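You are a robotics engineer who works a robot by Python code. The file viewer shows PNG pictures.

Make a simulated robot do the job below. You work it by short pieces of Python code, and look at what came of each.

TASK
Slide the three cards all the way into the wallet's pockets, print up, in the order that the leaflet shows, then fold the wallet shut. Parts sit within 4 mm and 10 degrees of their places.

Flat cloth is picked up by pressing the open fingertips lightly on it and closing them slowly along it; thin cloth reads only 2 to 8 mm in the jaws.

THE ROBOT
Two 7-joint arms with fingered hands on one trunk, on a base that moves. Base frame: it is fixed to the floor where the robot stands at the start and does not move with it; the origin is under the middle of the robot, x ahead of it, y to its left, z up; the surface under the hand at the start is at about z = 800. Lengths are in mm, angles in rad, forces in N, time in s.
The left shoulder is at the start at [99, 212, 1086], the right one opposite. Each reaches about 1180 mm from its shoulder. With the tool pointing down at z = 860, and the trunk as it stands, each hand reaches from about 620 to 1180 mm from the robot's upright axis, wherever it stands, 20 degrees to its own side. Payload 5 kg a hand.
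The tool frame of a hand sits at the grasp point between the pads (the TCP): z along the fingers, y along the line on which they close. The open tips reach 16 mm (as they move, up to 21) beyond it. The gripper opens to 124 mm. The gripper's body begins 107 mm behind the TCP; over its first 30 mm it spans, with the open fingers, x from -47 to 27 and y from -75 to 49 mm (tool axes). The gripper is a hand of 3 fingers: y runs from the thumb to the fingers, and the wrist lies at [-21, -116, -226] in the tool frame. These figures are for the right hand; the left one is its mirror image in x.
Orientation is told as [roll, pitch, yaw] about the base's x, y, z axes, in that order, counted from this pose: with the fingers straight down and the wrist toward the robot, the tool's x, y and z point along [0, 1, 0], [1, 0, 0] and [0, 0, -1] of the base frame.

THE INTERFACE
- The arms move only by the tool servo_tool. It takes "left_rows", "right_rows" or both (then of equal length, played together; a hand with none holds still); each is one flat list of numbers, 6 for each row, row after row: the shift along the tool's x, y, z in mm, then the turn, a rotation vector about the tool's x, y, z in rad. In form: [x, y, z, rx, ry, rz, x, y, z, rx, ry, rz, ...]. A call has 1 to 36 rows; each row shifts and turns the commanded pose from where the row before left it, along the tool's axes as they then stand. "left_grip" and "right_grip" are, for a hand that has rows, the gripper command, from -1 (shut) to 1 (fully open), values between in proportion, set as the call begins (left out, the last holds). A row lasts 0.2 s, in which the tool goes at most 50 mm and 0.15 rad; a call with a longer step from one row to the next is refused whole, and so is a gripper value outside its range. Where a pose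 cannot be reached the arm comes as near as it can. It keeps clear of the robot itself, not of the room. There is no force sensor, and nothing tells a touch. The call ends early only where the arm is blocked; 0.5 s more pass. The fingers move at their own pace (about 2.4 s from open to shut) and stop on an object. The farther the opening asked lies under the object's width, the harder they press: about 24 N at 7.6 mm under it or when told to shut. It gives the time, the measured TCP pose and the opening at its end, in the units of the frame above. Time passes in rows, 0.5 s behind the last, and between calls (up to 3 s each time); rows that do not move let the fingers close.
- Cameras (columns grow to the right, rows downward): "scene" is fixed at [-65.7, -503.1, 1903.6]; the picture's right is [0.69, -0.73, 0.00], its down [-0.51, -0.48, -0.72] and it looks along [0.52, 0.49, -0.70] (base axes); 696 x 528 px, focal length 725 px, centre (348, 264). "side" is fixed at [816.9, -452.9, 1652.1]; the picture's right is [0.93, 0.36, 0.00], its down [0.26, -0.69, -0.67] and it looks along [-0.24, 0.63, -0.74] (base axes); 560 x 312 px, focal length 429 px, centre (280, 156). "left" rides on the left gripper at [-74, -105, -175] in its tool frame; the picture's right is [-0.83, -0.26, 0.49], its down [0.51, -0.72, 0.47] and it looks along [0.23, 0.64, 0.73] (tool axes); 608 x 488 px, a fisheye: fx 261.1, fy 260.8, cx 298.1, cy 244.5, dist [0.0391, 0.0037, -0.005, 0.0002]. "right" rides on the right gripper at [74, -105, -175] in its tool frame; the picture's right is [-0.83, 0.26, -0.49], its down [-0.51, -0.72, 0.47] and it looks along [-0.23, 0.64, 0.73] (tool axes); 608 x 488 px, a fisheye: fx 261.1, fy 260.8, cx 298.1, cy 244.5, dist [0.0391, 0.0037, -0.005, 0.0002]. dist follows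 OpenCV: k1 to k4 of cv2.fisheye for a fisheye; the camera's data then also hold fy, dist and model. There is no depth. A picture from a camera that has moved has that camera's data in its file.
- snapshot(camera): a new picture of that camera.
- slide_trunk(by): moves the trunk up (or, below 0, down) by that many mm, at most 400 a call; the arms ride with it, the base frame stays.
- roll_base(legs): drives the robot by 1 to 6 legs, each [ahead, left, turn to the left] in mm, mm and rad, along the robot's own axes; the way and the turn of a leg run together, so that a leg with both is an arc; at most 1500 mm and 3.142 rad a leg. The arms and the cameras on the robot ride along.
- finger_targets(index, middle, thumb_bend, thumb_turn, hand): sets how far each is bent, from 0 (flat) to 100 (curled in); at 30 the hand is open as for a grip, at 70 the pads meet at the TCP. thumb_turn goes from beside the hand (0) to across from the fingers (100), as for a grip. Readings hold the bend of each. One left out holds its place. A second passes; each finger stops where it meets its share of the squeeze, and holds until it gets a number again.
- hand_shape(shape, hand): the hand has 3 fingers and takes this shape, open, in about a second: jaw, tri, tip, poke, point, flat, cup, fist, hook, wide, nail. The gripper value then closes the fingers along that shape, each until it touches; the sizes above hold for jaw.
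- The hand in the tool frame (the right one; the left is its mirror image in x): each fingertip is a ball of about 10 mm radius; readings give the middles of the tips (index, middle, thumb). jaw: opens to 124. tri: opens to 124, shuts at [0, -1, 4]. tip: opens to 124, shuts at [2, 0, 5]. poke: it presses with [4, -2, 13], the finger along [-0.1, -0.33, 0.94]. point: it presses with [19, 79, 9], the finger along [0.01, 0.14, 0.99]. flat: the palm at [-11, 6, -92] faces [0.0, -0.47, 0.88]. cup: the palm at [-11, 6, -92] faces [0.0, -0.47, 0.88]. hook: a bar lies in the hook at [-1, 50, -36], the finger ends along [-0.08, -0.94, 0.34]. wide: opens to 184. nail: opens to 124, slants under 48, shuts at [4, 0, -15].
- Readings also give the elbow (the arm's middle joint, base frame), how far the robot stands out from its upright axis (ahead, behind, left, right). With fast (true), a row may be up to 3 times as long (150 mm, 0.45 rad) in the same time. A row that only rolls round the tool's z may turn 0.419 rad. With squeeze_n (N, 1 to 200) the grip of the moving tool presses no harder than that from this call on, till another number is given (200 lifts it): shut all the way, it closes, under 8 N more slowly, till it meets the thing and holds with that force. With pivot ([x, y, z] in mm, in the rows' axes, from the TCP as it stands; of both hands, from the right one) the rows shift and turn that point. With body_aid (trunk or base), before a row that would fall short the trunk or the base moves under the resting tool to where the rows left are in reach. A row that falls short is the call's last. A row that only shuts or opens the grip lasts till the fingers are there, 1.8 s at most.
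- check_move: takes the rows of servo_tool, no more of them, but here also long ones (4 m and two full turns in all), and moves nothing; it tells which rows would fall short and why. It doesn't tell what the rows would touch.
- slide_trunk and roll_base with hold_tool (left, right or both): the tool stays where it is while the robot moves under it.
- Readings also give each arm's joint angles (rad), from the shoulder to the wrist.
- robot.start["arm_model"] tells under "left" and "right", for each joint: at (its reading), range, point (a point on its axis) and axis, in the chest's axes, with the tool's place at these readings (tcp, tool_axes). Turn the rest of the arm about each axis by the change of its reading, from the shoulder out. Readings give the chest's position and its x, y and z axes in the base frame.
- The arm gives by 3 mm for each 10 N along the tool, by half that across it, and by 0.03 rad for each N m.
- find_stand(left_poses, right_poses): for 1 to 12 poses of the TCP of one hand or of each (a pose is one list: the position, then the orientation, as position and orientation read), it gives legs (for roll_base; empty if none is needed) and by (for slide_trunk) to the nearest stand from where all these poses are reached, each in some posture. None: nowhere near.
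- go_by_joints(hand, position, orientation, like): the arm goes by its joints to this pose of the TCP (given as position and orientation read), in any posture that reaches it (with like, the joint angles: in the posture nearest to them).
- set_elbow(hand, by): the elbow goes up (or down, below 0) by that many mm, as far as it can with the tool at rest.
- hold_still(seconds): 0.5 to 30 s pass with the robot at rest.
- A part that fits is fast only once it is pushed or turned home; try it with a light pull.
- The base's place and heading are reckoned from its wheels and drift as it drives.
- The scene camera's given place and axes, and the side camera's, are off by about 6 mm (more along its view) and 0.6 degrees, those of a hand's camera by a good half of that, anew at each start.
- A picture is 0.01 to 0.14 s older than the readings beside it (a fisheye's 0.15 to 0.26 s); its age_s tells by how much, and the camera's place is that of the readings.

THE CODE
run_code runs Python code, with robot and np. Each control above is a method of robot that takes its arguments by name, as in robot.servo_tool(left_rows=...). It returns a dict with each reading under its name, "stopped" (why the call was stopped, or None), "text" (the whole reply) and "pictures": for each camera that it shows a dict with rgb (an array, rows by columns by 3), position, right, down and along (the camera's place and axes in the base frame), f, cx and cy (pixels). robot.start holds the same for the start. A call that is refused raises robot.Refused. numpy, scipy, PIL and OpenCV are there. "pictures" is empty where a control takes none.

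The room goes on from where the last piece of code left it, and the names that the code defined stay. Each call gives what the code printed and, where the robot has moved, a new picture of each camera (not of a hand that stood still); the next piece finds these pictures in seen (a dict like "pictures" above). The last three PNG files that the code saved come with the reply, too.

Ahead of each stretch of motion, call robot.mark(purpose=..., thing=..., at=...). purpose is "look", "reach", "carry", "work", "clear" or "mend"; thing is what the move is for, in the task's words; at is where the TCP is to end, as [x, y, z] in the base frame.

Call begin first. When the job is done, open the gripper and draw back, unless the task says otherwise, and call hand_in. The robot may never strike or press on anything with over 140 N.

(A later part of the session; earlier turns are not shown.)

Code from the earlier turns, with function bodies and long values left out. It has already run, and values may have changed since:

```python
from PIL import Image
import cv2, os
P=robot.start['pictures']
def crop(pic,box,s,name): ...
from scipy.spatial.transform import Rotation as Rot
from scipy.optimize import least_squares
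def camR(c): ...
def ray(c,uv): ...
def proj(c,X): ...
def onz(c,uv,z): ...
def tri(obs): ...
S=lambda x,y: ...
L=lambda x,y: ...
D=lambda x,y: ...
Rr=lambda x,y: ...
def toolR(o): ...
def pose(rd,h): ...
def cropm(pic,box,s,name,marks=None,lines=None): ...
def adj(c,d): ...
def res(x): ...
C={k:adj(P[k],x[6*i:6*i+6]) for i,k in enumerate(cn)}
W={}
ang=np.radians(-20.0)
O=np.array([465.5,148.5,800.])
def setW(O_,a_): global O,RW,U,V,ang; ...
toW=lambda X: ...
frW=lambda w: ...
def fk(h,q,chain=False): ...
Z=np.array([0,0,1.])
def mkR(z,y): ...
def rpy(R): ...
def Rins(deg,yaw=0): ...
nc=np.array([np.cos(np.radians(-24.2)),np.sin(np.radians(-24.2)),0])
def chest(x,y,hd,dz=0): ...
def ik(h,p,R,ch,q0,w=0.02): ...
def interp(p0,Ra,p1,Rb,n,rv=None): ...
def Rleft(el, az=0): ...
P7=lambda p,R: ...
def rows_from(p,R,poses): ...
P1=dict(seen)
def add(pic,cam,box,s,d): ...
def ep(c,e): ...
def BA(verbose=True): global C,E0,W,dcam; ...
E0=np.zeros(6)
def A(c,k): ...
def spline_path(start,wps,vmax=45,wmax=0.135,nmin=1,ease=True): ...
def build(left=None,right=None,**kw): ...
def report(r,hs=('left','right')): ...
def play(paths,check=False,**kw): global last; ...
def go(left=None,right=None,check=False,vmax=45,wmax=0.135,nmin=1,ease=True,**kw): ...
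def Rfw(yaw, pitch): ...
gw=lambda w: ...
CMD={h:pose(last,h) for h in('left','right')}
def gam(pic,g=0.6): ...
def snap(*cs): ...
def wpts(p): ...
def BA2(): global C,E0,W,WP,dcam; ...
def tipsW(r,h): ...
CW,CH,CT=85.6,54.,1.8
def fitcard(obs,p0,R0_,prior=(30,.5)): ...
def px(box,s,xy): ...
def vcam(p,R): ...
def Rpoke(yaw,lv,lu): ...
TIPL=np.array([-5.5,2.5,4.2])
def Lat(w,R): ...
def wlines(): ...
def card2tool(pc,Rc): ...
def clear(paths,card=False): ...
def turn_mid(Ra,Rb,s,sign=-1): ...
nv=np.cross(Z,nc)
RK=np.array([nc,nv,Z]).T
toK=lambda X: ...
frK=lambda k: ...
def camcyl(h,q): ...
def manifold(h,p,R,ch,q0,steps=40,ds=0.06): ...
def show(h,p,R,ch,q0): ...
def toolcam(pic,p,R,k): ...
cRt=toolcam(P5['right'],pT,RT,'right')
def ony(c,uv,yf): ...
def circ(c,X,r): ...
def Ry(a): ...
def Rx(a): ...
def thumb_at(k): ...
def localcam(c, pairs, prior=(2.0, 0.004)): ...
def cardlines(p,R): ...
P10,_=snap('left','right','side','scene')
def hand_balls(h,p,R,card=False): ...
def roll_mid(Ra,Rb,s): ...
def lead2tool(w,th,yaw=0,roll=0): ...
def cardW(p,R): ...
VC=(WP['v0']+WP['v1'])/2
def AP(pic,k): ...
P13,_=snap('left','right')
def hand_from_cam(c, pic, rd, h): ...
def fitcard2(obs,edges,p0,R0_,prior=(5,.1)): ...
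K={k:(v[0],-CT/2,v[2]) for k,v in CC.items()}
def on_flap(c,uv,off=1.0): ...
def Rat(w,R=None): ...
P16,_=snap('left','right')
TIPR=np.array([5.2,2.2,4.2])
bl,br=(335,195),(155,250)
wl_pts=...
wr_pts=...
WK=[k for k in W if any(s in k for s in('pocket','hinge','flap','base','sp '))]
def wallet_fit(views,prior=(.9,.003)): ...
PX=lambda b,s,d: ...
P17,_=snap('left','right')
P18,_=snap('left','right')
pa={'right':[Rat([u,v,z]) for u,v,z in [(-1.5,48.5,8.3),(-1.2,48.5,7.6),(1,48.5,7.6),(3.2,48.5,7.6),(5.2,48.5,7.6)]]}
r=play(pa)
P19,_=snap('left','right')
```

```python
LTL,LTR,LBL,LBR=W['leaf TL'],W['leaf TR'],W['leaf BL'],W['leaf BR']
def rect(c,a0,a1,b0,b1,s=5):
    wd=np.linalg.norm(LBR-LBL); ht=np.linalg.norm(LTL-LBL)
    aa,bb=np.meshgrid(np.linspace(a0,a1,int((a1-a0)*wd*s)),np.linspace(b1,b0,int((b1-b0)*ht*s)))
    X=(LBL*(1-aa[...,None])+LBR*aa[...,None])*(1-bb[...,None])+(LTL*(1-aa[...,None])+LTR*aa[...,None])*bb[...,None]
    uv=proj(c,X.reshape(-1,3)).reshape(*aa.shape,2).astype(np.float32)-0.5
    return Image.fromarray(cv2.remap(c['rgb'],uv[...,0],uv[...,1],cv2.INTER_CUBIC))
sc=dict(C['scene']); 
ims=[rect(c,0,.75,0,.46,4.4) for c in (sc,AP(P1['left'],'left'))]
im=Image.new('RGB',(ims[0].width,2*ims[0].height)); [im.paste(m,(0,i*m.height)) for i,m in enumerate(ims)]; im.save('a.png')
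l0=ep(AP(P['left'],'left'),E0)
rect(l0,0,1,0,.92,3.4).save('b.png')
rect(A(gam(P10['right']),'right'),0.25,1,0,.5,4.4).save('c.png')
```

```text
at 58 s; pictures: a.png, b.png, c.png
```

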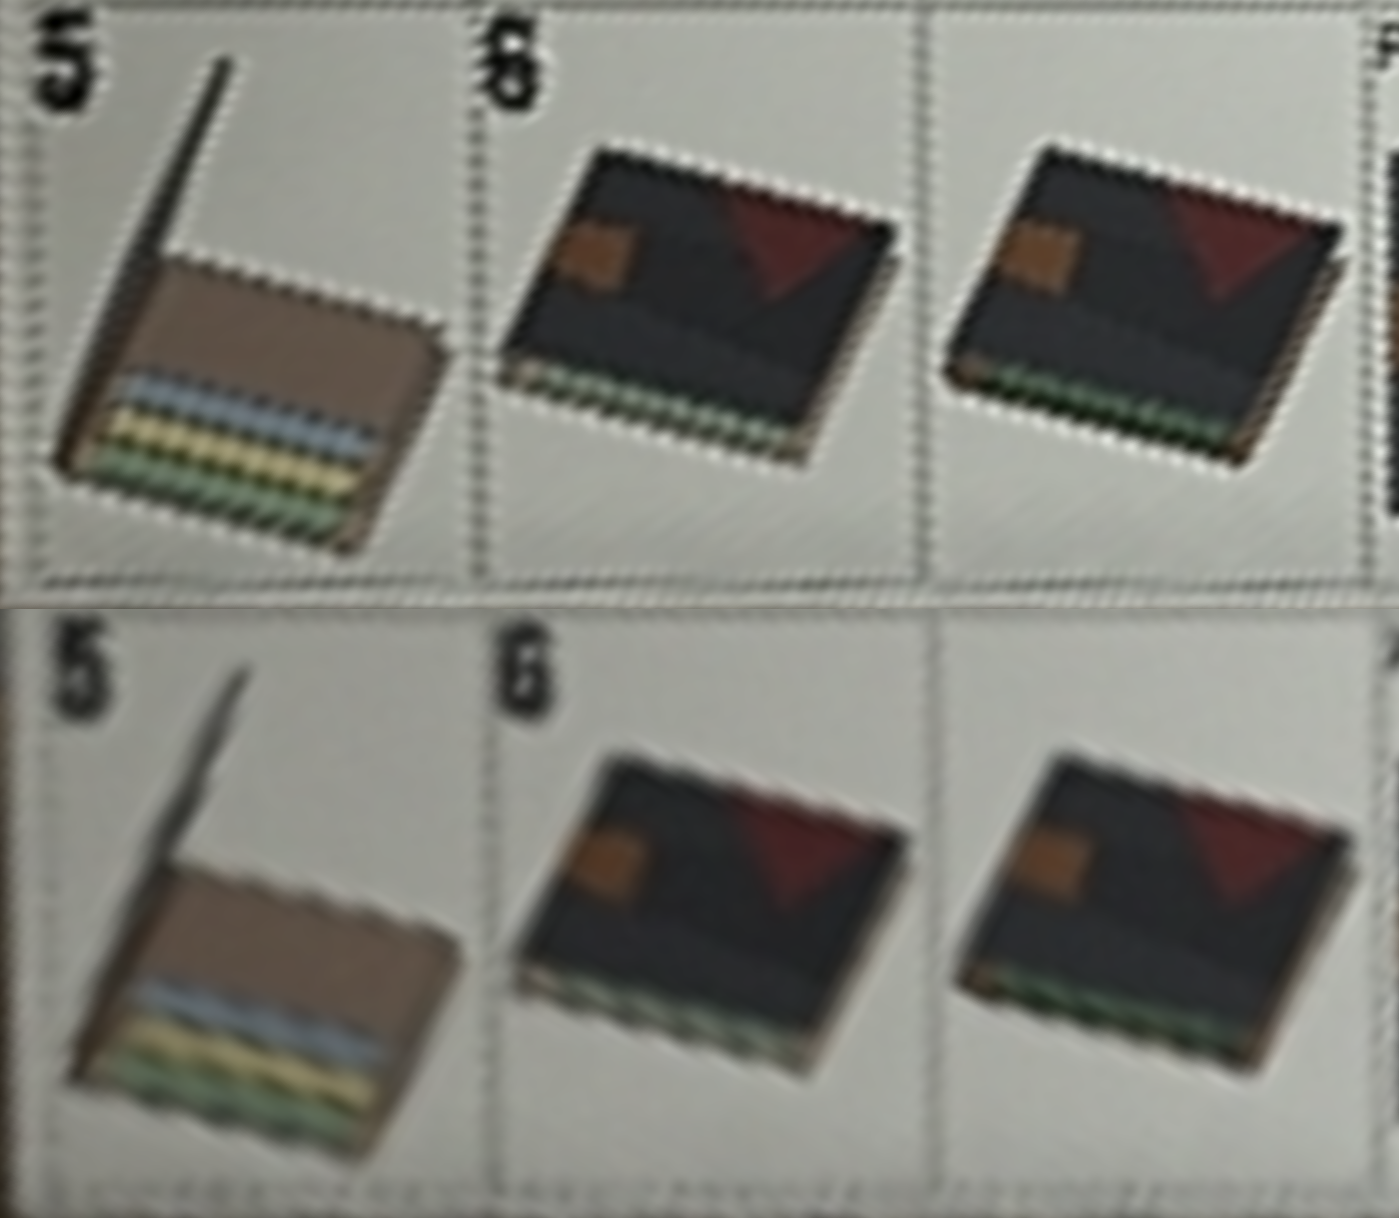

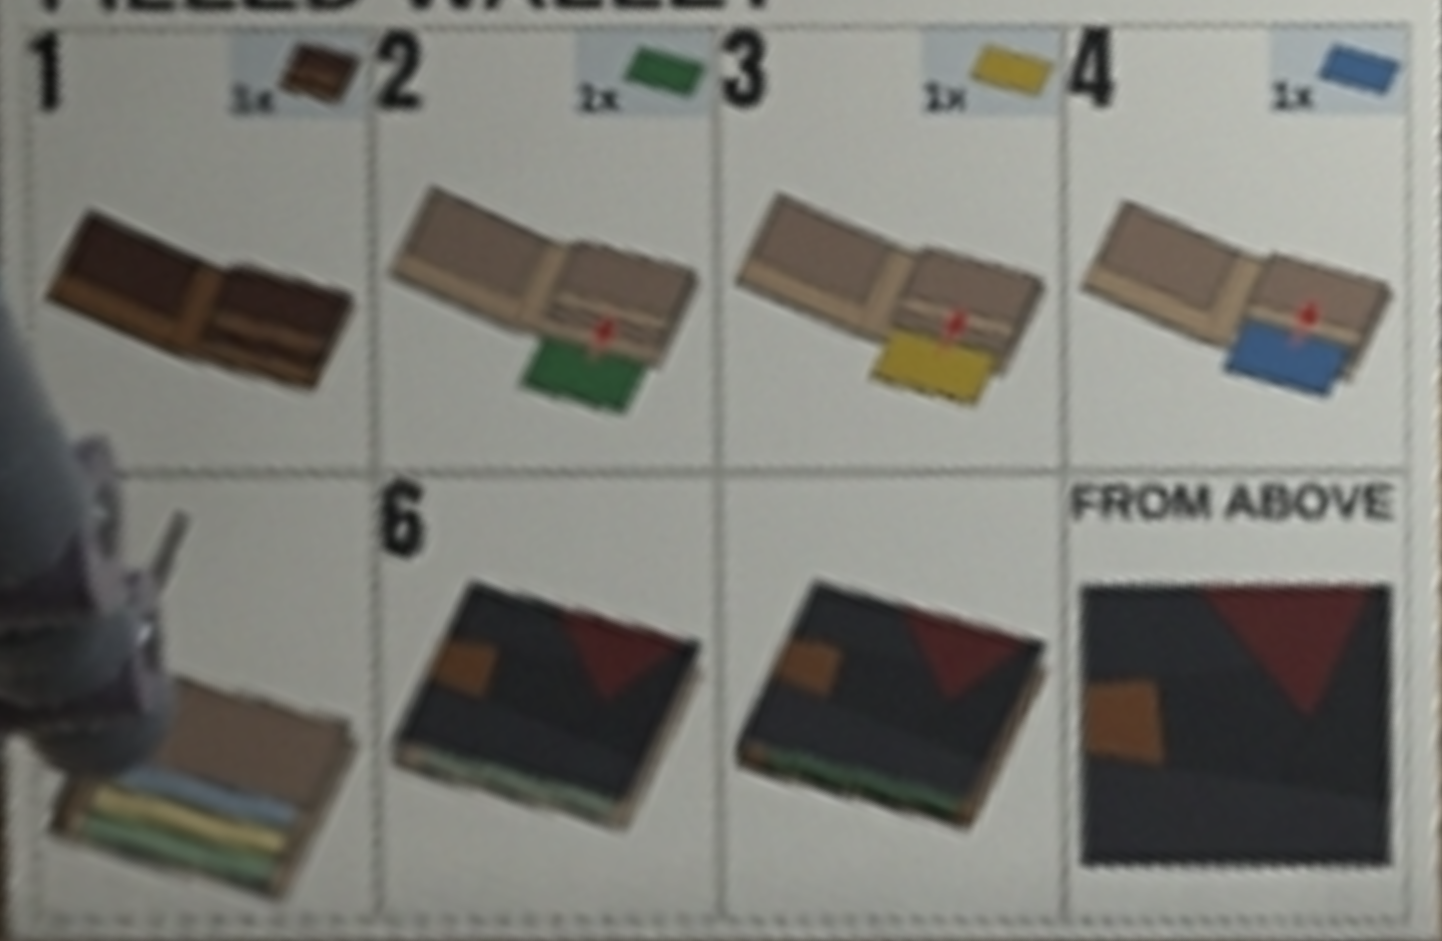

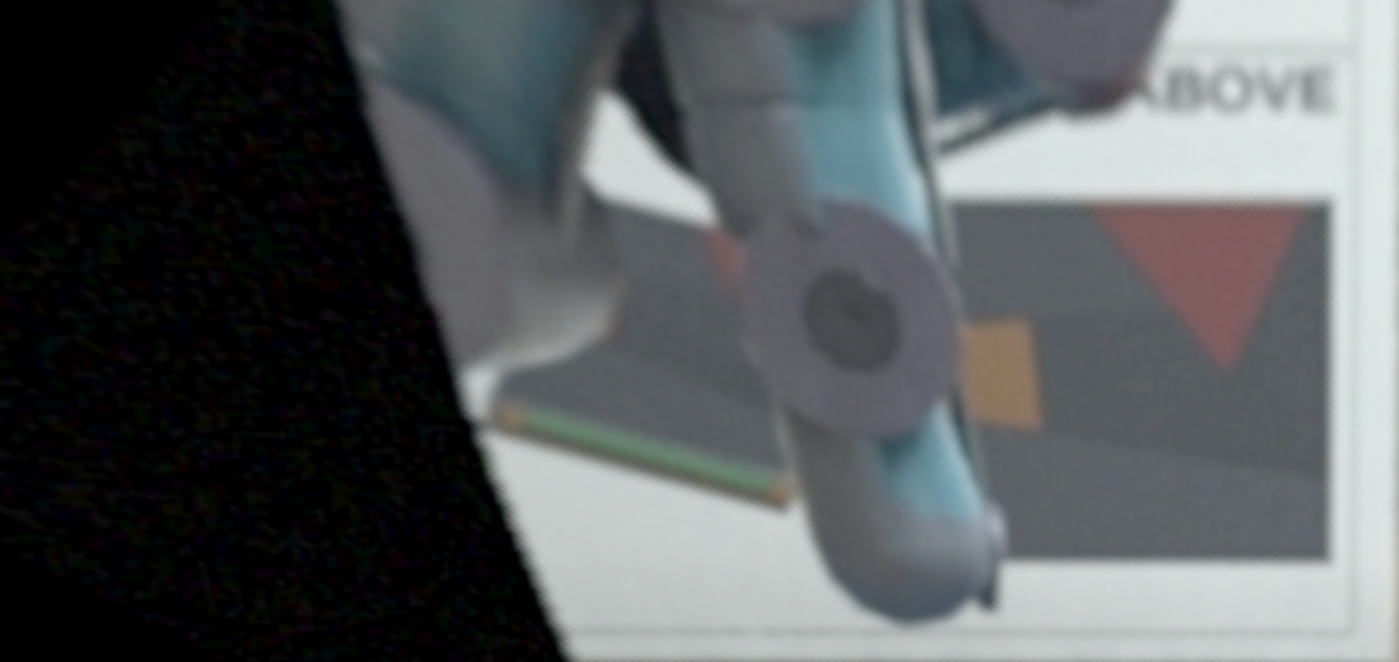

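```python
pa={'right':[Rat([u,v,z]) for u,v,z in [(4.5,48,11.5),(-4,47,12.5),(-12,46,11.8),(-14.5,45,8.8),(-13.5,45,8.4),(-11,45,8.4),(-9,45,8.5),(-7,45,8.6),(-5.5,45,8.6)]]}
robot.mark(purpose='work',thing='the green card',at=[float(v) for v in pa['right'][-1][0]])
r=play(pa); print('right tip',toW(tipsW(r,'right')[0]),r['right_fingertips'])
P20,_=snap('left','right')
cropm(gam(P20['left']),(335,205,475,365),7,'a.png'); cropm(gam(P20['right'],.8),(175,220,355,380),7,'b.png')
```

```text
right W [-10.32  47.8   13.54] err [-1.22 -1.34  0.54] rot err [-0.35 -0.01 -0.04] w 0.1 q [ 2.17  0.23 -1.65  1.74 -2.03  1.41  1.58]
right tip [-6.52 44.9  10.71] [[3.9, 0.7, 3.9], [-12.6, -3.9, -57.5], [8.4, -5.1, -49.8]]
at 60 s; pictures: scene, right, side, a.png, b.png
```

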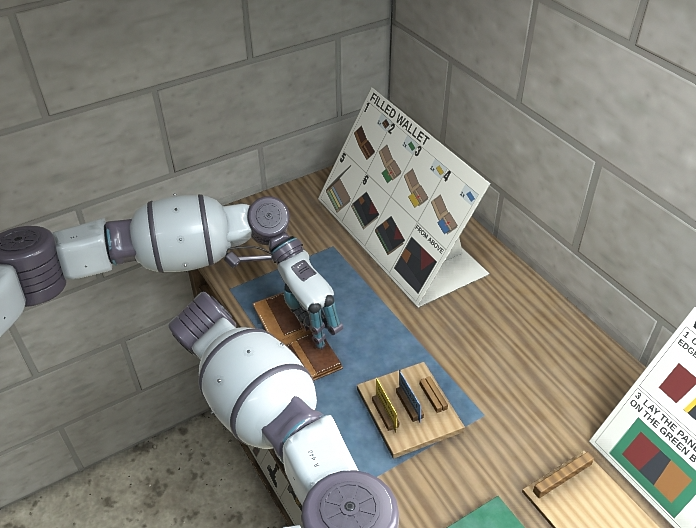

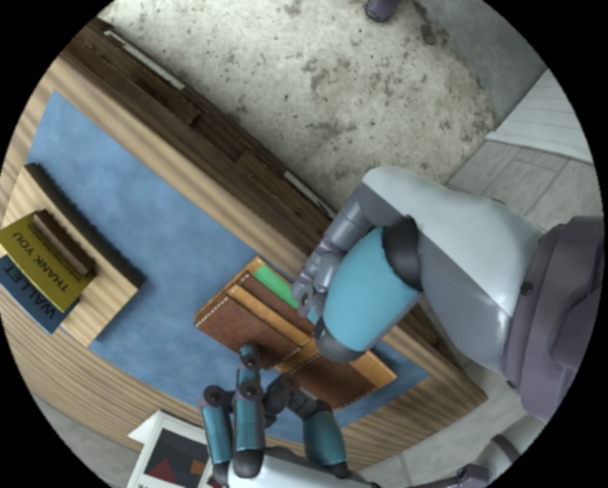

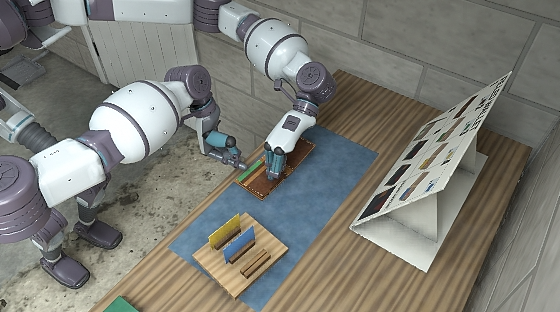

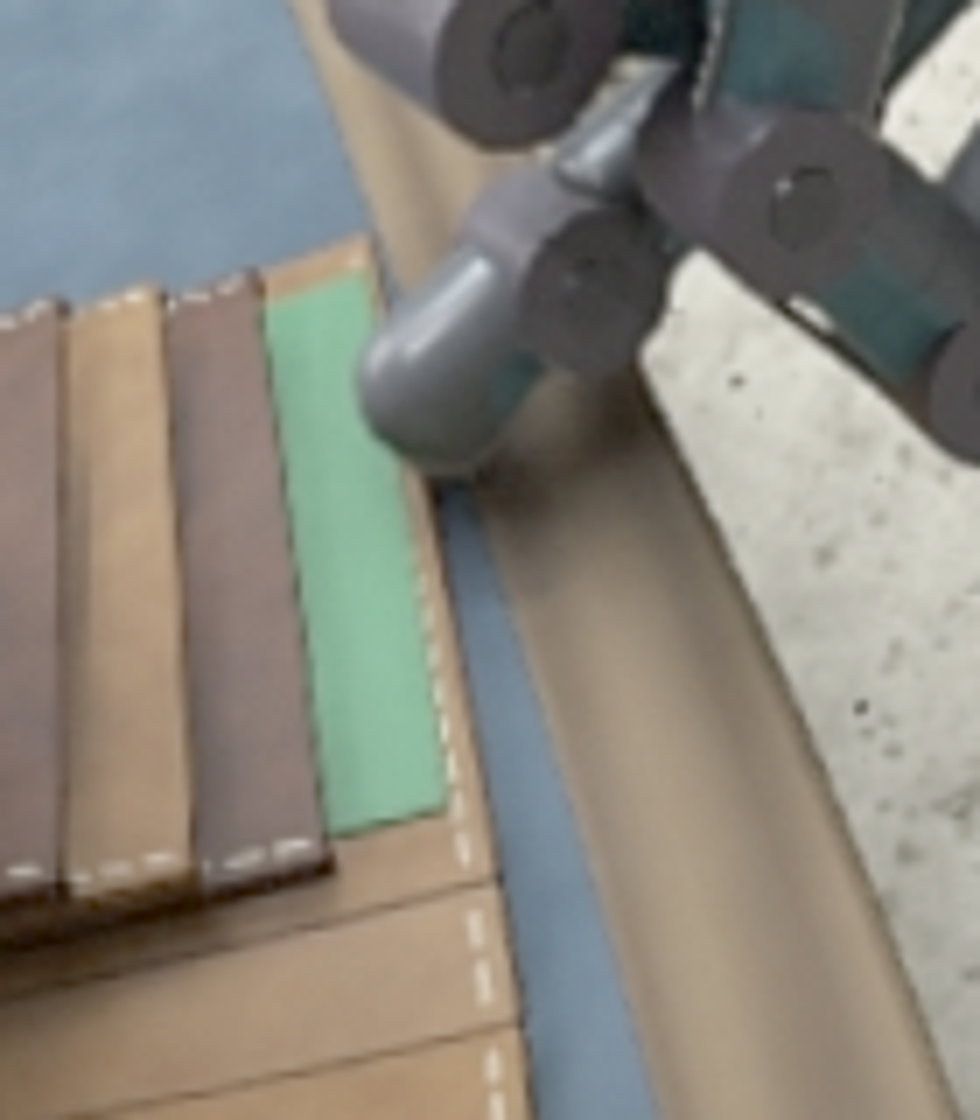

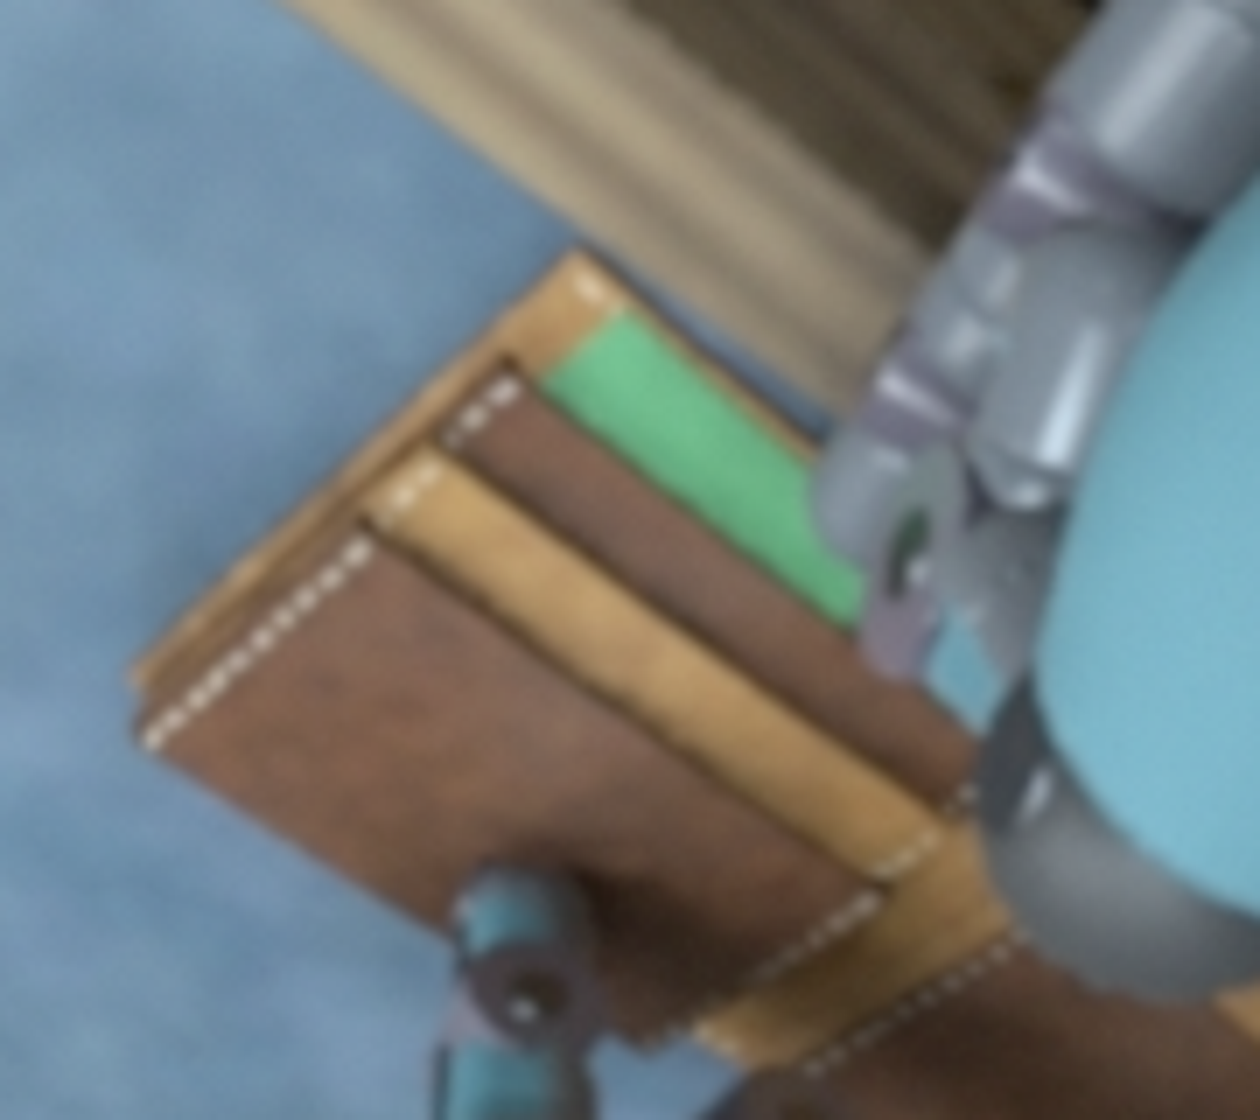

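```python
pa={'right':[Rat([u,v,z]) for u,v,z in [(-4,45,8.5),(-2.5,45,8.5)]]}
r=play(pa); print('right tip',toW(tipsW(r,'right')[0]),r['right_fingertips'])
P21,_=snap('left','right')
a=cropm(gam(P20['left']),(355,230,425,340),10,None); b=cropm(gam(P21['left']),(355,230,425,340),10,None)
im=Image.new('RGB',(1400,1100)); im.paste(a,(0,0)); im.paste(b,(700,0)); im.save('a.png')
cropm(gam(P21['right'],.8),(175,220,355,380),7,'b.png')
```

```text
right W [-6.88 48.24 12.94] err [-0.78 -0.91  0.04] rot err [-0.35 -0.01 -0.04] w 0.1 q [ 2.16  0.22 -1.65  1.73 -2.03  1.4   1.58]
right tip [-3.08 45.33 10.11] [[3.9, 0.7, 3.9], [-12.6, -3.9, -57.5], [8.4, -5.1, -49.8]]
at 61 s; pictures: scene, right, side, a.png, b.png
```

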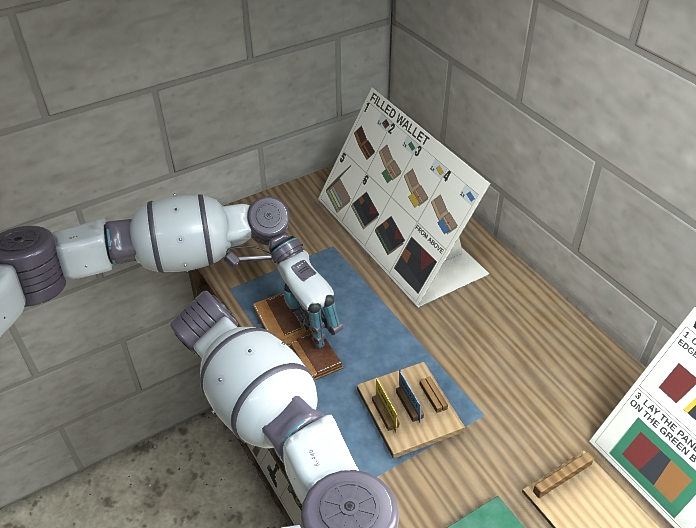

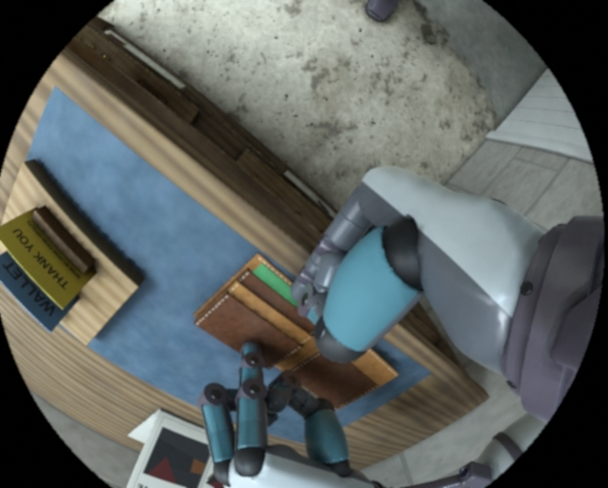

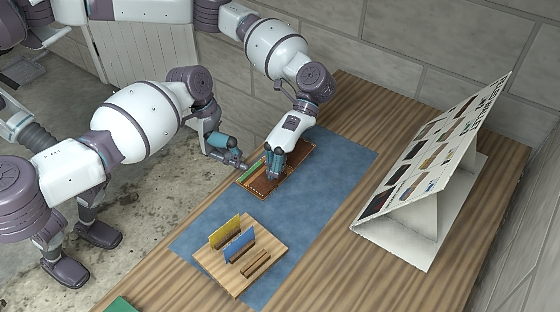

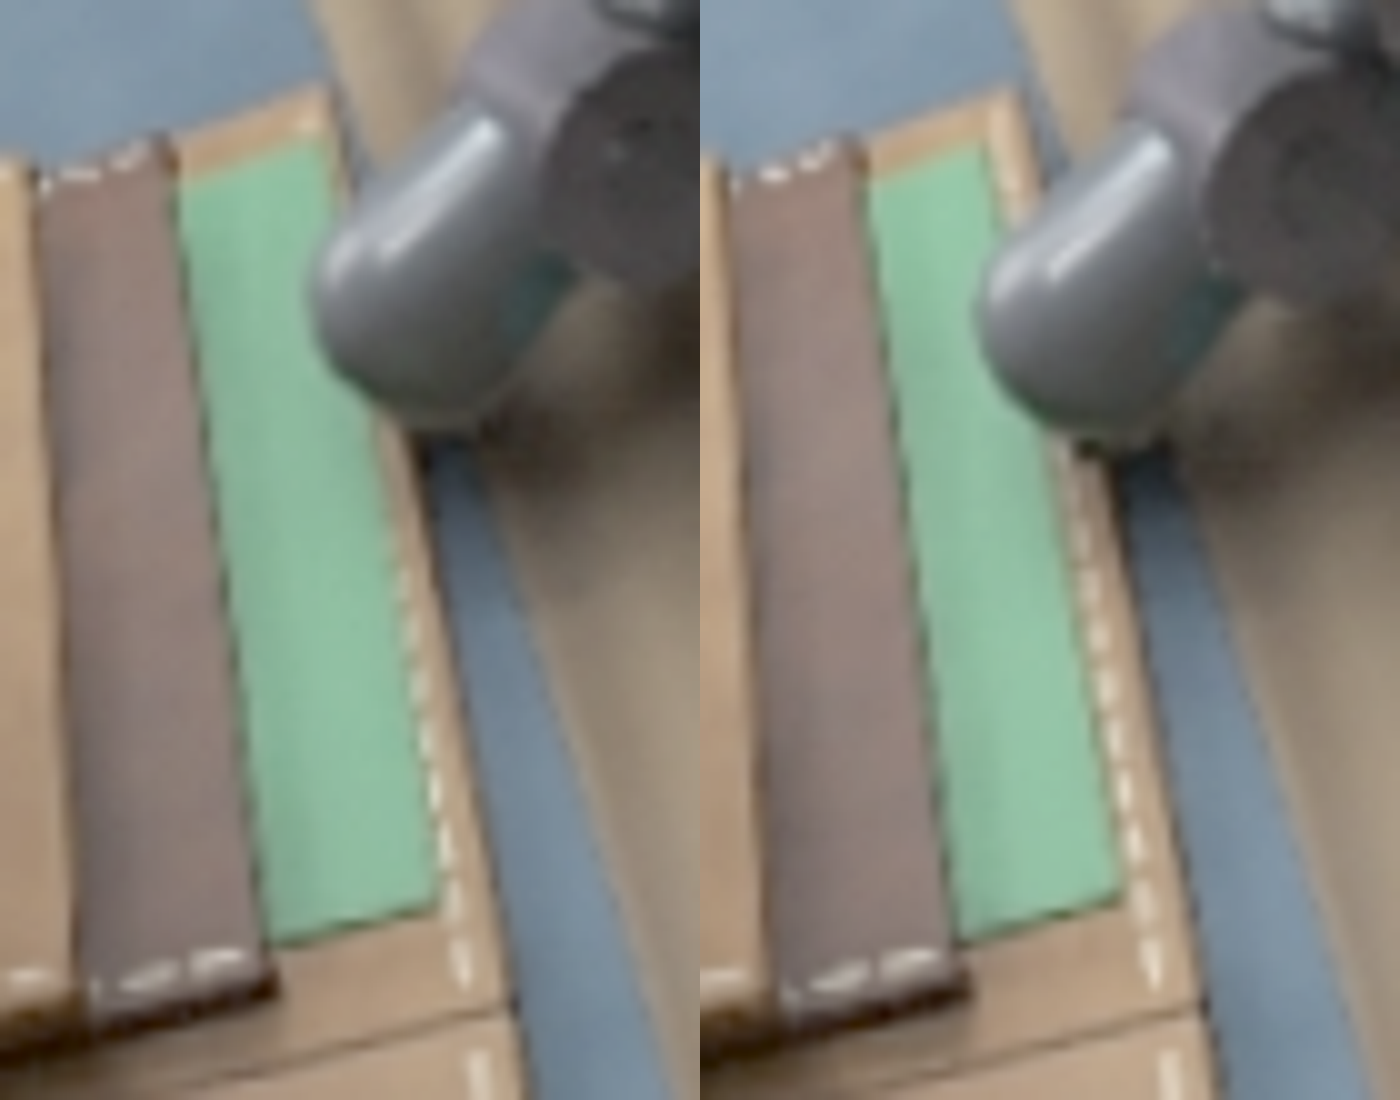

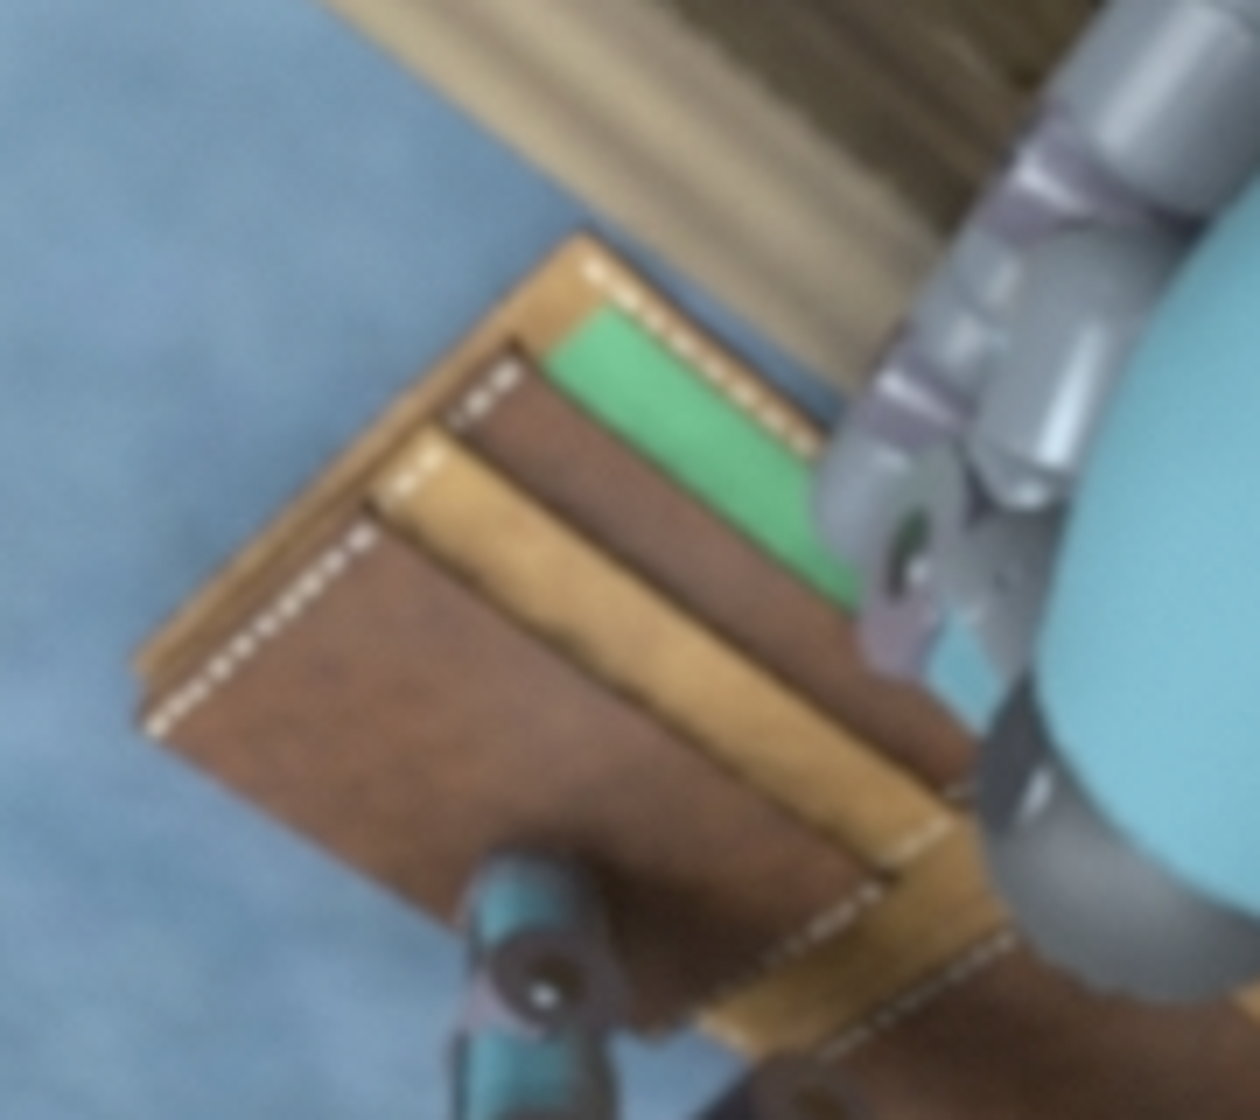

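```python
# middle finger's joint discs, from the left camera while the green card was held
c13=A(P13['left'],'left'); p13=np.array(frW([0,0,0]))*0+ (lambda c:c)(P13['right']['position']); 
cR13=A(P13['right'],'right'); R13=camR(cR13)@camR(cRt).T; p13=cR13['position']-R13@cRt['position']
for n,uv in [('middle DIP',px((325,225),9,(1100,300))),('middle PIP',np.array([485.,238.]))]:
    o,d=ray(c13,uv); ot=R13.T@(o-p13); dt=R13.T@d; print(n,[ (ot+dt*(x-ot[0])/dt[0]).round(1) for x in(-24,-28)])
print('yellow',toK(W['yel TL']),toK(W['yel TR']))
ty=(W['yel TL']+W['yel TR'])/2; ty[2]=873.4
def pickpose(top,a=21.,b=9.5,pitch=8,yaw=15):
    Rc=mkR(-Z,nc); R=Rc@Ry(-yaw)@Rx(-pitch)
    return top+Rc@[CW/2-a,0,b]-R@[0,-0.3,0],R,Rc
pyl,Ryl,Rcy=pickpose(ty)
print(RK.T@Ryl)
for n,X in [('index',[8.9,17.2,4.9]),('middle',[-16,17,4]),('thumb',[0,-18,4]),('mDIP',[-16,36,-10]),('iDIP',[8,22,-14])]: print(n,toK(pyl+Ryl@X))
```

```text
middle DIP [array([-24. ,  28.2,  -4.3]), array([-28. ,  24.3,  -5. ])]
middle PIP [array([-24. ,  48.9, -35.9]), array([-28. ,  44.4, -35.7])]
yellow [-47.98  42.1   53.63] [-47.88 -43.17  53.02]
[[-0.    0.99  0.14]
 [ 0.97  0.04 -0.26]
 [-0.26  0.13 -0.96]]
index [-29.92  29.24  39.76]
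middle [-30.24   5.41  47.04]
thumb [-64.9   19.6   38.19]
mDIP [-13.38   9.68  62.99]
iDIP [-27.8   33.39  58.72]
at 61 s; pictures: none, as the robot has not moved
```

```python
pyl,Ryl,Rcy=pickpose(ty-nc*1.2,a=20.,b=9.5,pitch=12)
pback=Rat([-38,38,48])
robot.mark(purpose='clear',thing='the green card',at=[float(v) for v in pback[0]])
go(right=[Rat([-12,45,14]),pback],vmax=22)
last=robot.hand_shape(shape='jaw',hand='right'); print(last['right_fingertips'])
Ra=CMD['right'][1]
wr=[(frW([-5,-25,105]),roll_mid(Ryl,Ra,.68)),(frW([70,-90,125]),roll_mid(Ryl,Ra,.28)),(pyl-Ryl[:,2]*6+Z*32,Ryl),(pyl,Ryl)]
pa=build(right=wr,vmax=30); clear(pa); play(pa,check=True)
for i,(p,R) in enumerate(pa['right']):
    w=max(11,124-(i)*0.2*50); print(round(w),toW(p+R@[0,-w/2-10.5,4]).round(),toW(p+R@[-15,w/2+10.5,5]).round(),toK(p+R@[-16,35,-5]).round())
```

```text
right W [-42.19  42.13  52.14] err [-0.59 -0.02 -0.26] rot err [-0.37 -0.12 -0.09] w 0.1 q [ 2.22  0.23 -1.62  1.83 -1.98  1.47  1.64]
[[7.8, 67.4, 4.4], [-14.3, 68.4, 4.8], [-0.3, -68.9, 3.1]]
hand-hand, left low, right low, over cards [(89, 8, 25, None), (87, 8, 32, None), (84, 8, 41, None), (83, 8, 50, None), (83, 8, 59, None), (84, 8, 68, None), (86, 8, 77, None), (87, 8, 84, None), (89, 8, 91, None), (90, 8, 96, None), (91, 8, 99, None), (91, 8, 101, None), (93, 8, 104, None), (95, 8, 106, None), (97, 8, 108, None), (100, 8, 109, None), (103, 8, 110, None), (107, 8, 110, None), (111, 8, 110, 78), (113, 8, 108, 79), (115, 8, 105, 79), (117, 8, 101, 31), (115, 8, 96, 26), (109, 8, 89, 19), (101, 8, 74, 4), (89, 8, 54, -16), (85, 8, 45, -25)]
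27 every row is in reach
right fingertips at the last pose, as now bent (base frame): [[606.0, -14.0, 871.0], [597.0, -37.0, 877.0], [475.0, 27.0, 847.0]]
124 [ -1.  46. 116.] [-76.  49.  -9.] [-241.  173.   13.]
114 [ -2.  45. 117.] [-72.  37.   1.] [-238.  163.   18.]
104 [ -1.  42. 120.] [-66.  21.  14.] [-233.  149.   27.]
94 [ -1.  38. 122.] [-58.   6.  27.] [-227.  136.   35.]
84 [ -1.  33. 124.] [-51.  -7.  39.] [-221.  122.   43.]
74 [ -0.  26. 125.] [-42. -19.  51.] [-213.  110.   50.]
64 [  1.  19. 125.] [-34. -29.  62.] [-206.   97.   57.]
54 [  2.  10. 124.] [-25. -39.  71.] [-197.   85.   64.]
44 [  4.  -0. 122.] [-17. -47.  79.] [-188.   74.   69.]
34 [  7. -11. 120.] [ -8. -54.  86.] [-178.   63.   74.]
24 [ 12. -22. 119.] [  1. -60.  93.] [-166.   53.   80.]
14 [ 18. -34. 119.] [ 10. -66.  99.] [-154.   44.   85.]
11 [ 26. -43. 119.] [ 20. -74. 103.] [-141.   36.   90.]
11 [ 33. -50. 120.] [ 30. -83. 107.] [-127.   29.   95.]
11 [ 40. -57. 121.] [ 41. -91. 110.] [-114.   23.  100.]
11 [ 47. -64. 121.] [ 51. -98. 113.] [-101.   18.  105.]
11 [ 53. -71. 121.] [  61. -105.  115.] [-88.  14. 108.]
11 [ 59. -78. 121.] [  71. -111.  117.] [-77.  11. 112.]
11 [ 65. -84. 119.] [  80. -116.  119.] [-66.   8. 114.]
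11 [ 71. -90. 117.] [  90. -121.  118.] [-54.   7. 115.]
11 [ 78. -97. 114.] [  99. -125.  117.] [-44.   6. 114.]
11 [  84. -103.  109.] [ 108. -128.  115.] [-34.   7. 112.]
11 [  89. -108.  103.] [ 116. -131.  111.] [-26.   8. 108.]
11 [  93. -113.   97.] [ 122. -132.  105.] [-19.  10. 103.]
11 [  95. -117.   82.] [ 125. -133.   91.] [-16.  11.  89.]
11 [  95. -118.   62.] [ 126. -134.   71.] [-16.  10.  69.]
11 [  96. -118.   53.] [ 126. -134.   63.] [-16.  10.  60.]
at 63 s; pictures: scene, right, side
```

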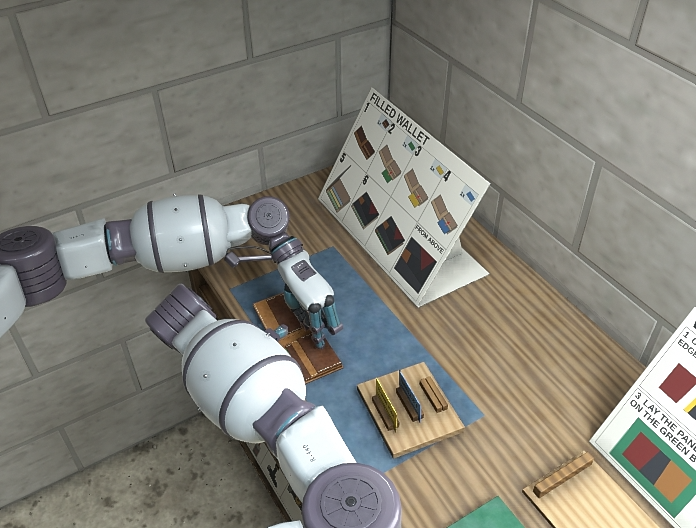

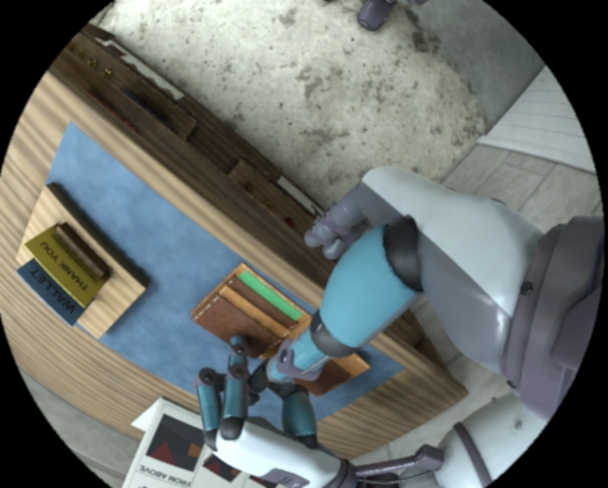

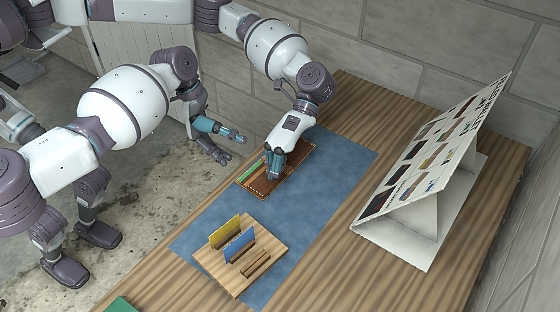

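```python
pa['right']=pa['right'][:-2]+[((pa['right'][-3][0]*.45+pyl*.55),Ryl),((pa['right'][-3][0]*.13+pyl*.87),Ryl),(pyl,Ryl)]
robot.mark(purpose='reach',thing='the yellow card',at=[float(v) for v in pyl])
r=play(pa,right_grip=gw(11)); print(toK(tipsW(r,'right')))
P22,_=snap('left','right','side')
tp=tipsW(last,'right')
cropm(gam(P22['left']),(245,140,345,240),8,'a.png'); cropm(gam(P22['right'],.8),(220,220,380,380),6,'b.png'); cropm(gam(P22['side']),(185,175,285,285),8,'c.png',proj(C['side'],tp))
```

```text
right W [ 109.25 -120.01   62.44] err [-1.27 -2.57  2.24] rot err [-0.09  0.02  0.12] w 10.0 q [ 2.57  0.32 -2.1   1.71 -2.12  1.45 -1.45]
[[-34.12  28.01  42.4 ]
 [-33.56   3.97  48.89]
 [-65.36  18.13  39.44]]
at 70 s; pictures: scene, right, side, a.png, b.png, c.png
```

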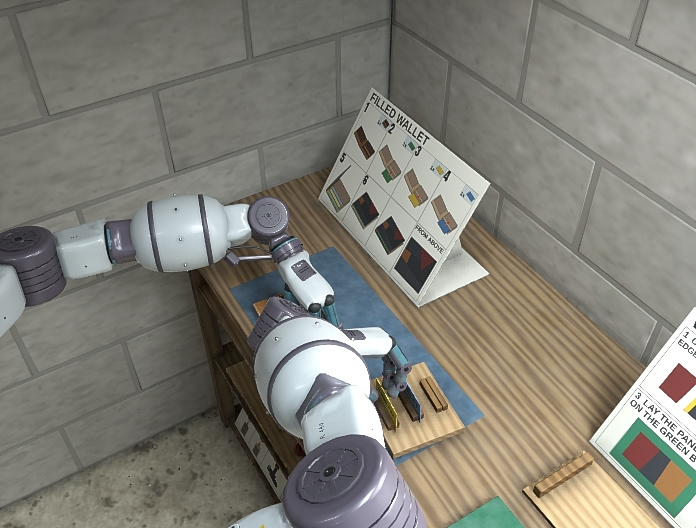

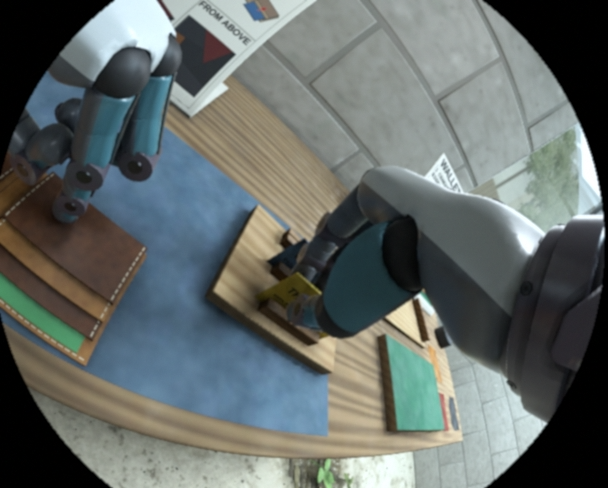

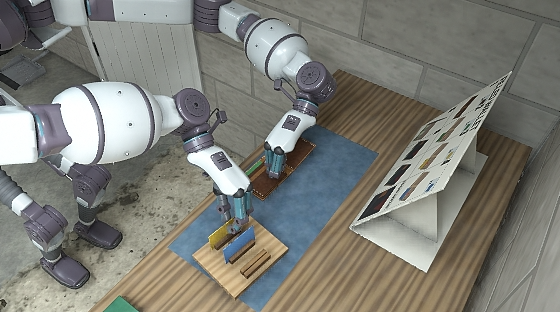

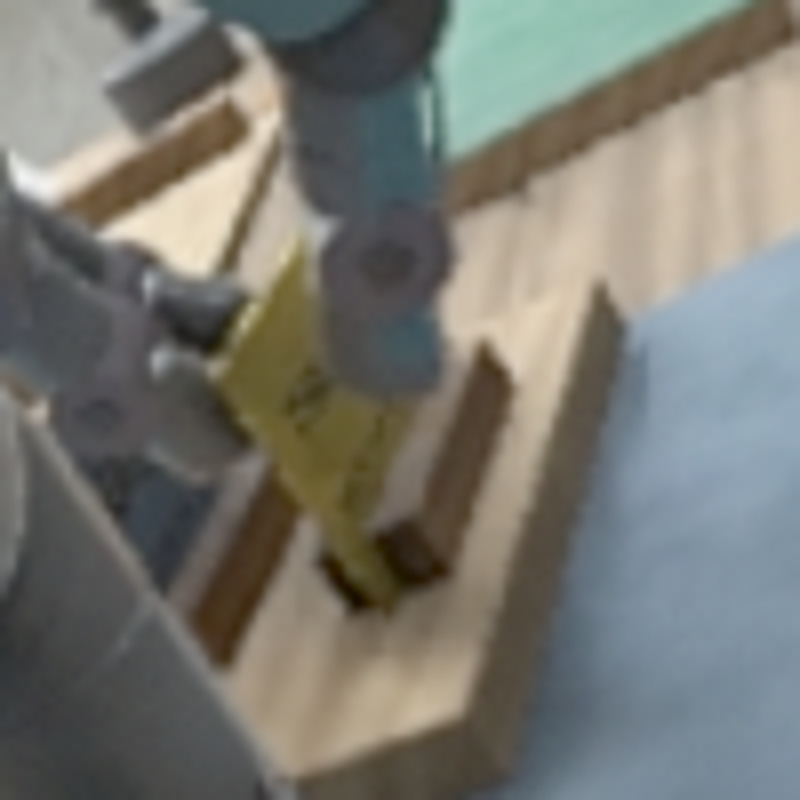

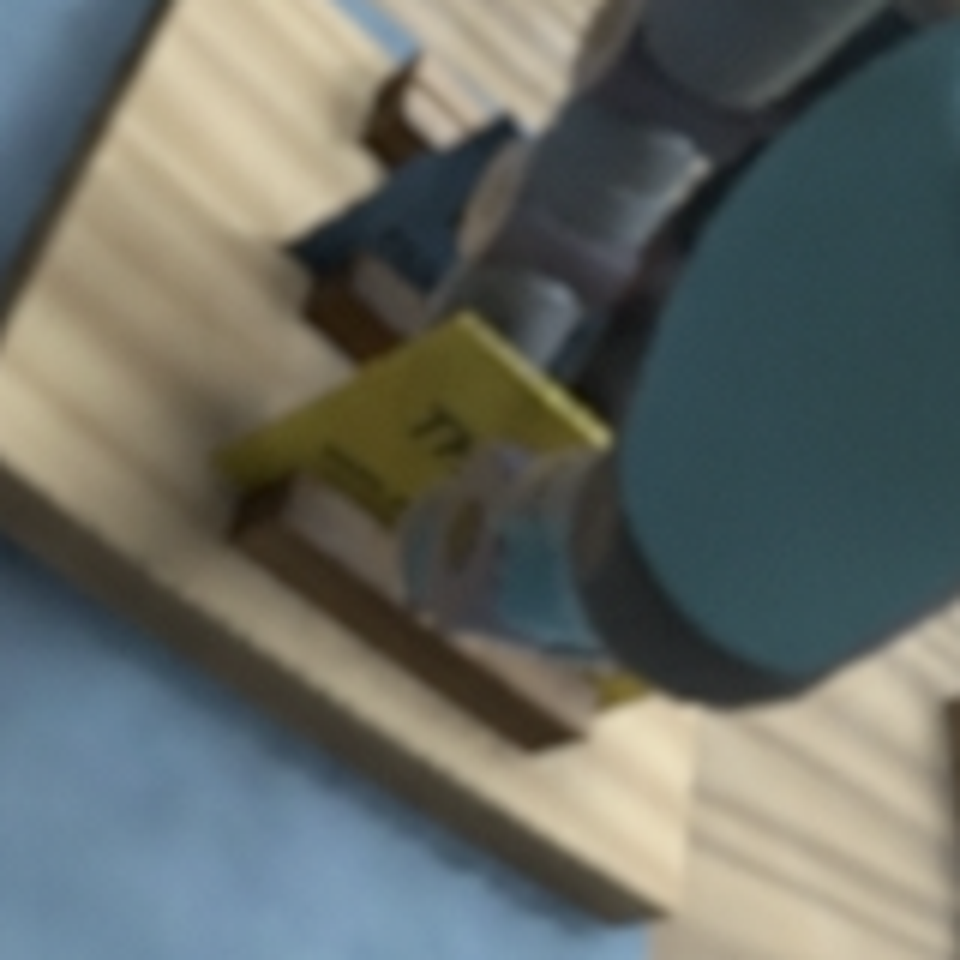

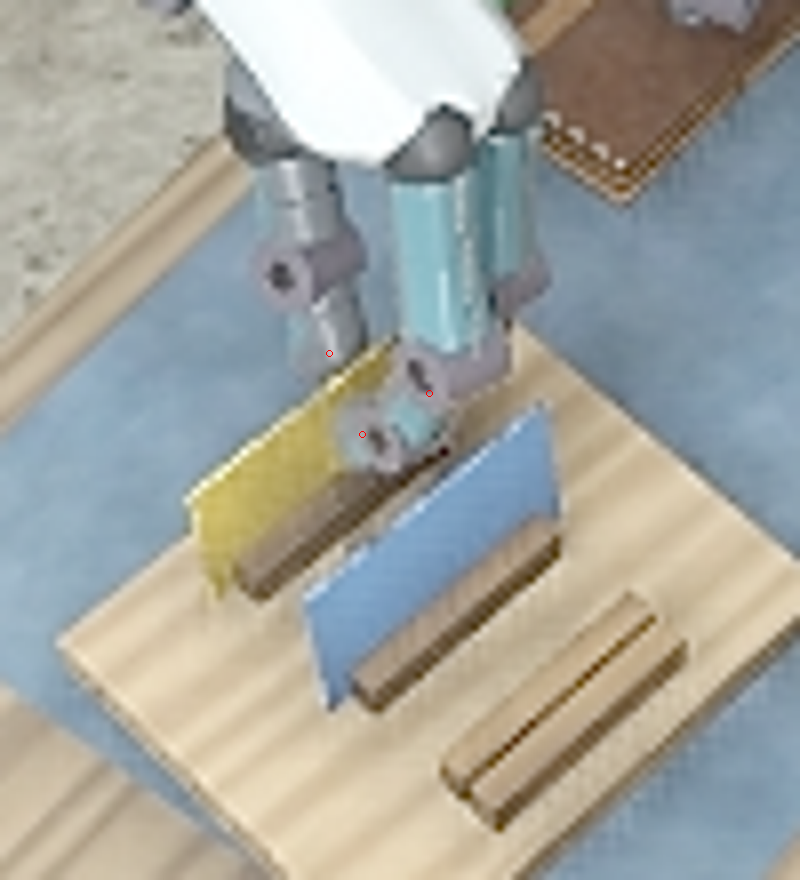

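```python
b=(220,220); cr=A(P22['right'],'right'); pT,RT=pose(last,'right')
obs=[(cr,K['TL'],px(b,6,(461,314))),(cr,K['BL'],px(b,6,(212,462)))]
edges=[(cr,K['TL'],K['TR'],px(b,6,(600,444))),(cr,K['BL'],K['BR'],px(b,6,(598,710)))]
pc,Rc=fitcard2(obs,edges,ty,Rcy,prior=(2,.015))
print('card top moved',toK(pc)-toK(ty)); print('tips in card',(tipsW(last,'right')-pc)@Rc)
```

```text
res px [-0.1  0.3  0.  -0.2  2.3 -0.7]
{'TL': array([114.57, -98.17,  69.11]), 'TR': array([ 110.29, -183.61,   72.17]), 'BL': array([ 115.13, -100.13,   15.15]), 'BR': array([ 110.85, -185.57,   18.21])} slope 87.8
card top moved [ 2.45 -0.38  0.99]
tips in card [[ 28.82  12.48  11.62]
 [  4.56  12.05   5.99]
 [ 20.44 -19.2   14.5 ]]
at 70 s; pictures: none, as the robot has not moved
```

```python
pyl2=pyl-Z*3.5+nc*1.0
robot.mark(purpose='reach',thing='the yellow card',at=[float(v) for v in pyl2])
go(right=[(pyl2,Ryl)])
r=robot.servo_tool(right_rows=[0.]*6,right_grip=-1); last=r; print(r['right_fingertips'],r['right_width'])
robot.mark(purpose='carry',thing='the yellow card',at=[float(v) for v in pyl2+Z*60])
r=go(right=[(pyl2+Z*18,Ryl),(pyl2+Z*58-nc*14+nv*6,Ryl)],vmax=15); print(r['right_fingertips'],r['right_width'])
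P23,_=snap('left','right','side','scene')
cropm(gam(P23['left']),(240,110,340,220),8,'a.png'); cropm(gam(P23['right'],.8),(230,230,370,370),7,'b.png'); cropm(gam(P23['side']),(185,165,285,275),8,'c.png')
```

```text
right W [ 111.23 -118.39   57.34] err [-0.28 -0.85  0.64] rot err [-0.09  0.02  0.12] w 10.0 q [ 2.56  0.31 -2.1   1.71 -2.13  1.44 -1.45]
[[8.2, 8.8, 4.1], [-15.0, 8.6, 4.6], [0.4, -7.7, 3.5]] 0.0
right W [  96.48 -111.05  114.24] err [-1.66 -0.8  -0.46] rot err [-0.09 -0.04  0.12] w 0.0 q [ 2.63  0.32 -2.05  1.73 -2.06  1.49 -1.49]
[[9.6, 8.4, 4.5], [-14.7, 7.7, 4.6], [1.6, -7.9, 3.3]] 0.0
at 73 s; pictures: scene, right, side, a.png, b.png, c.png
```

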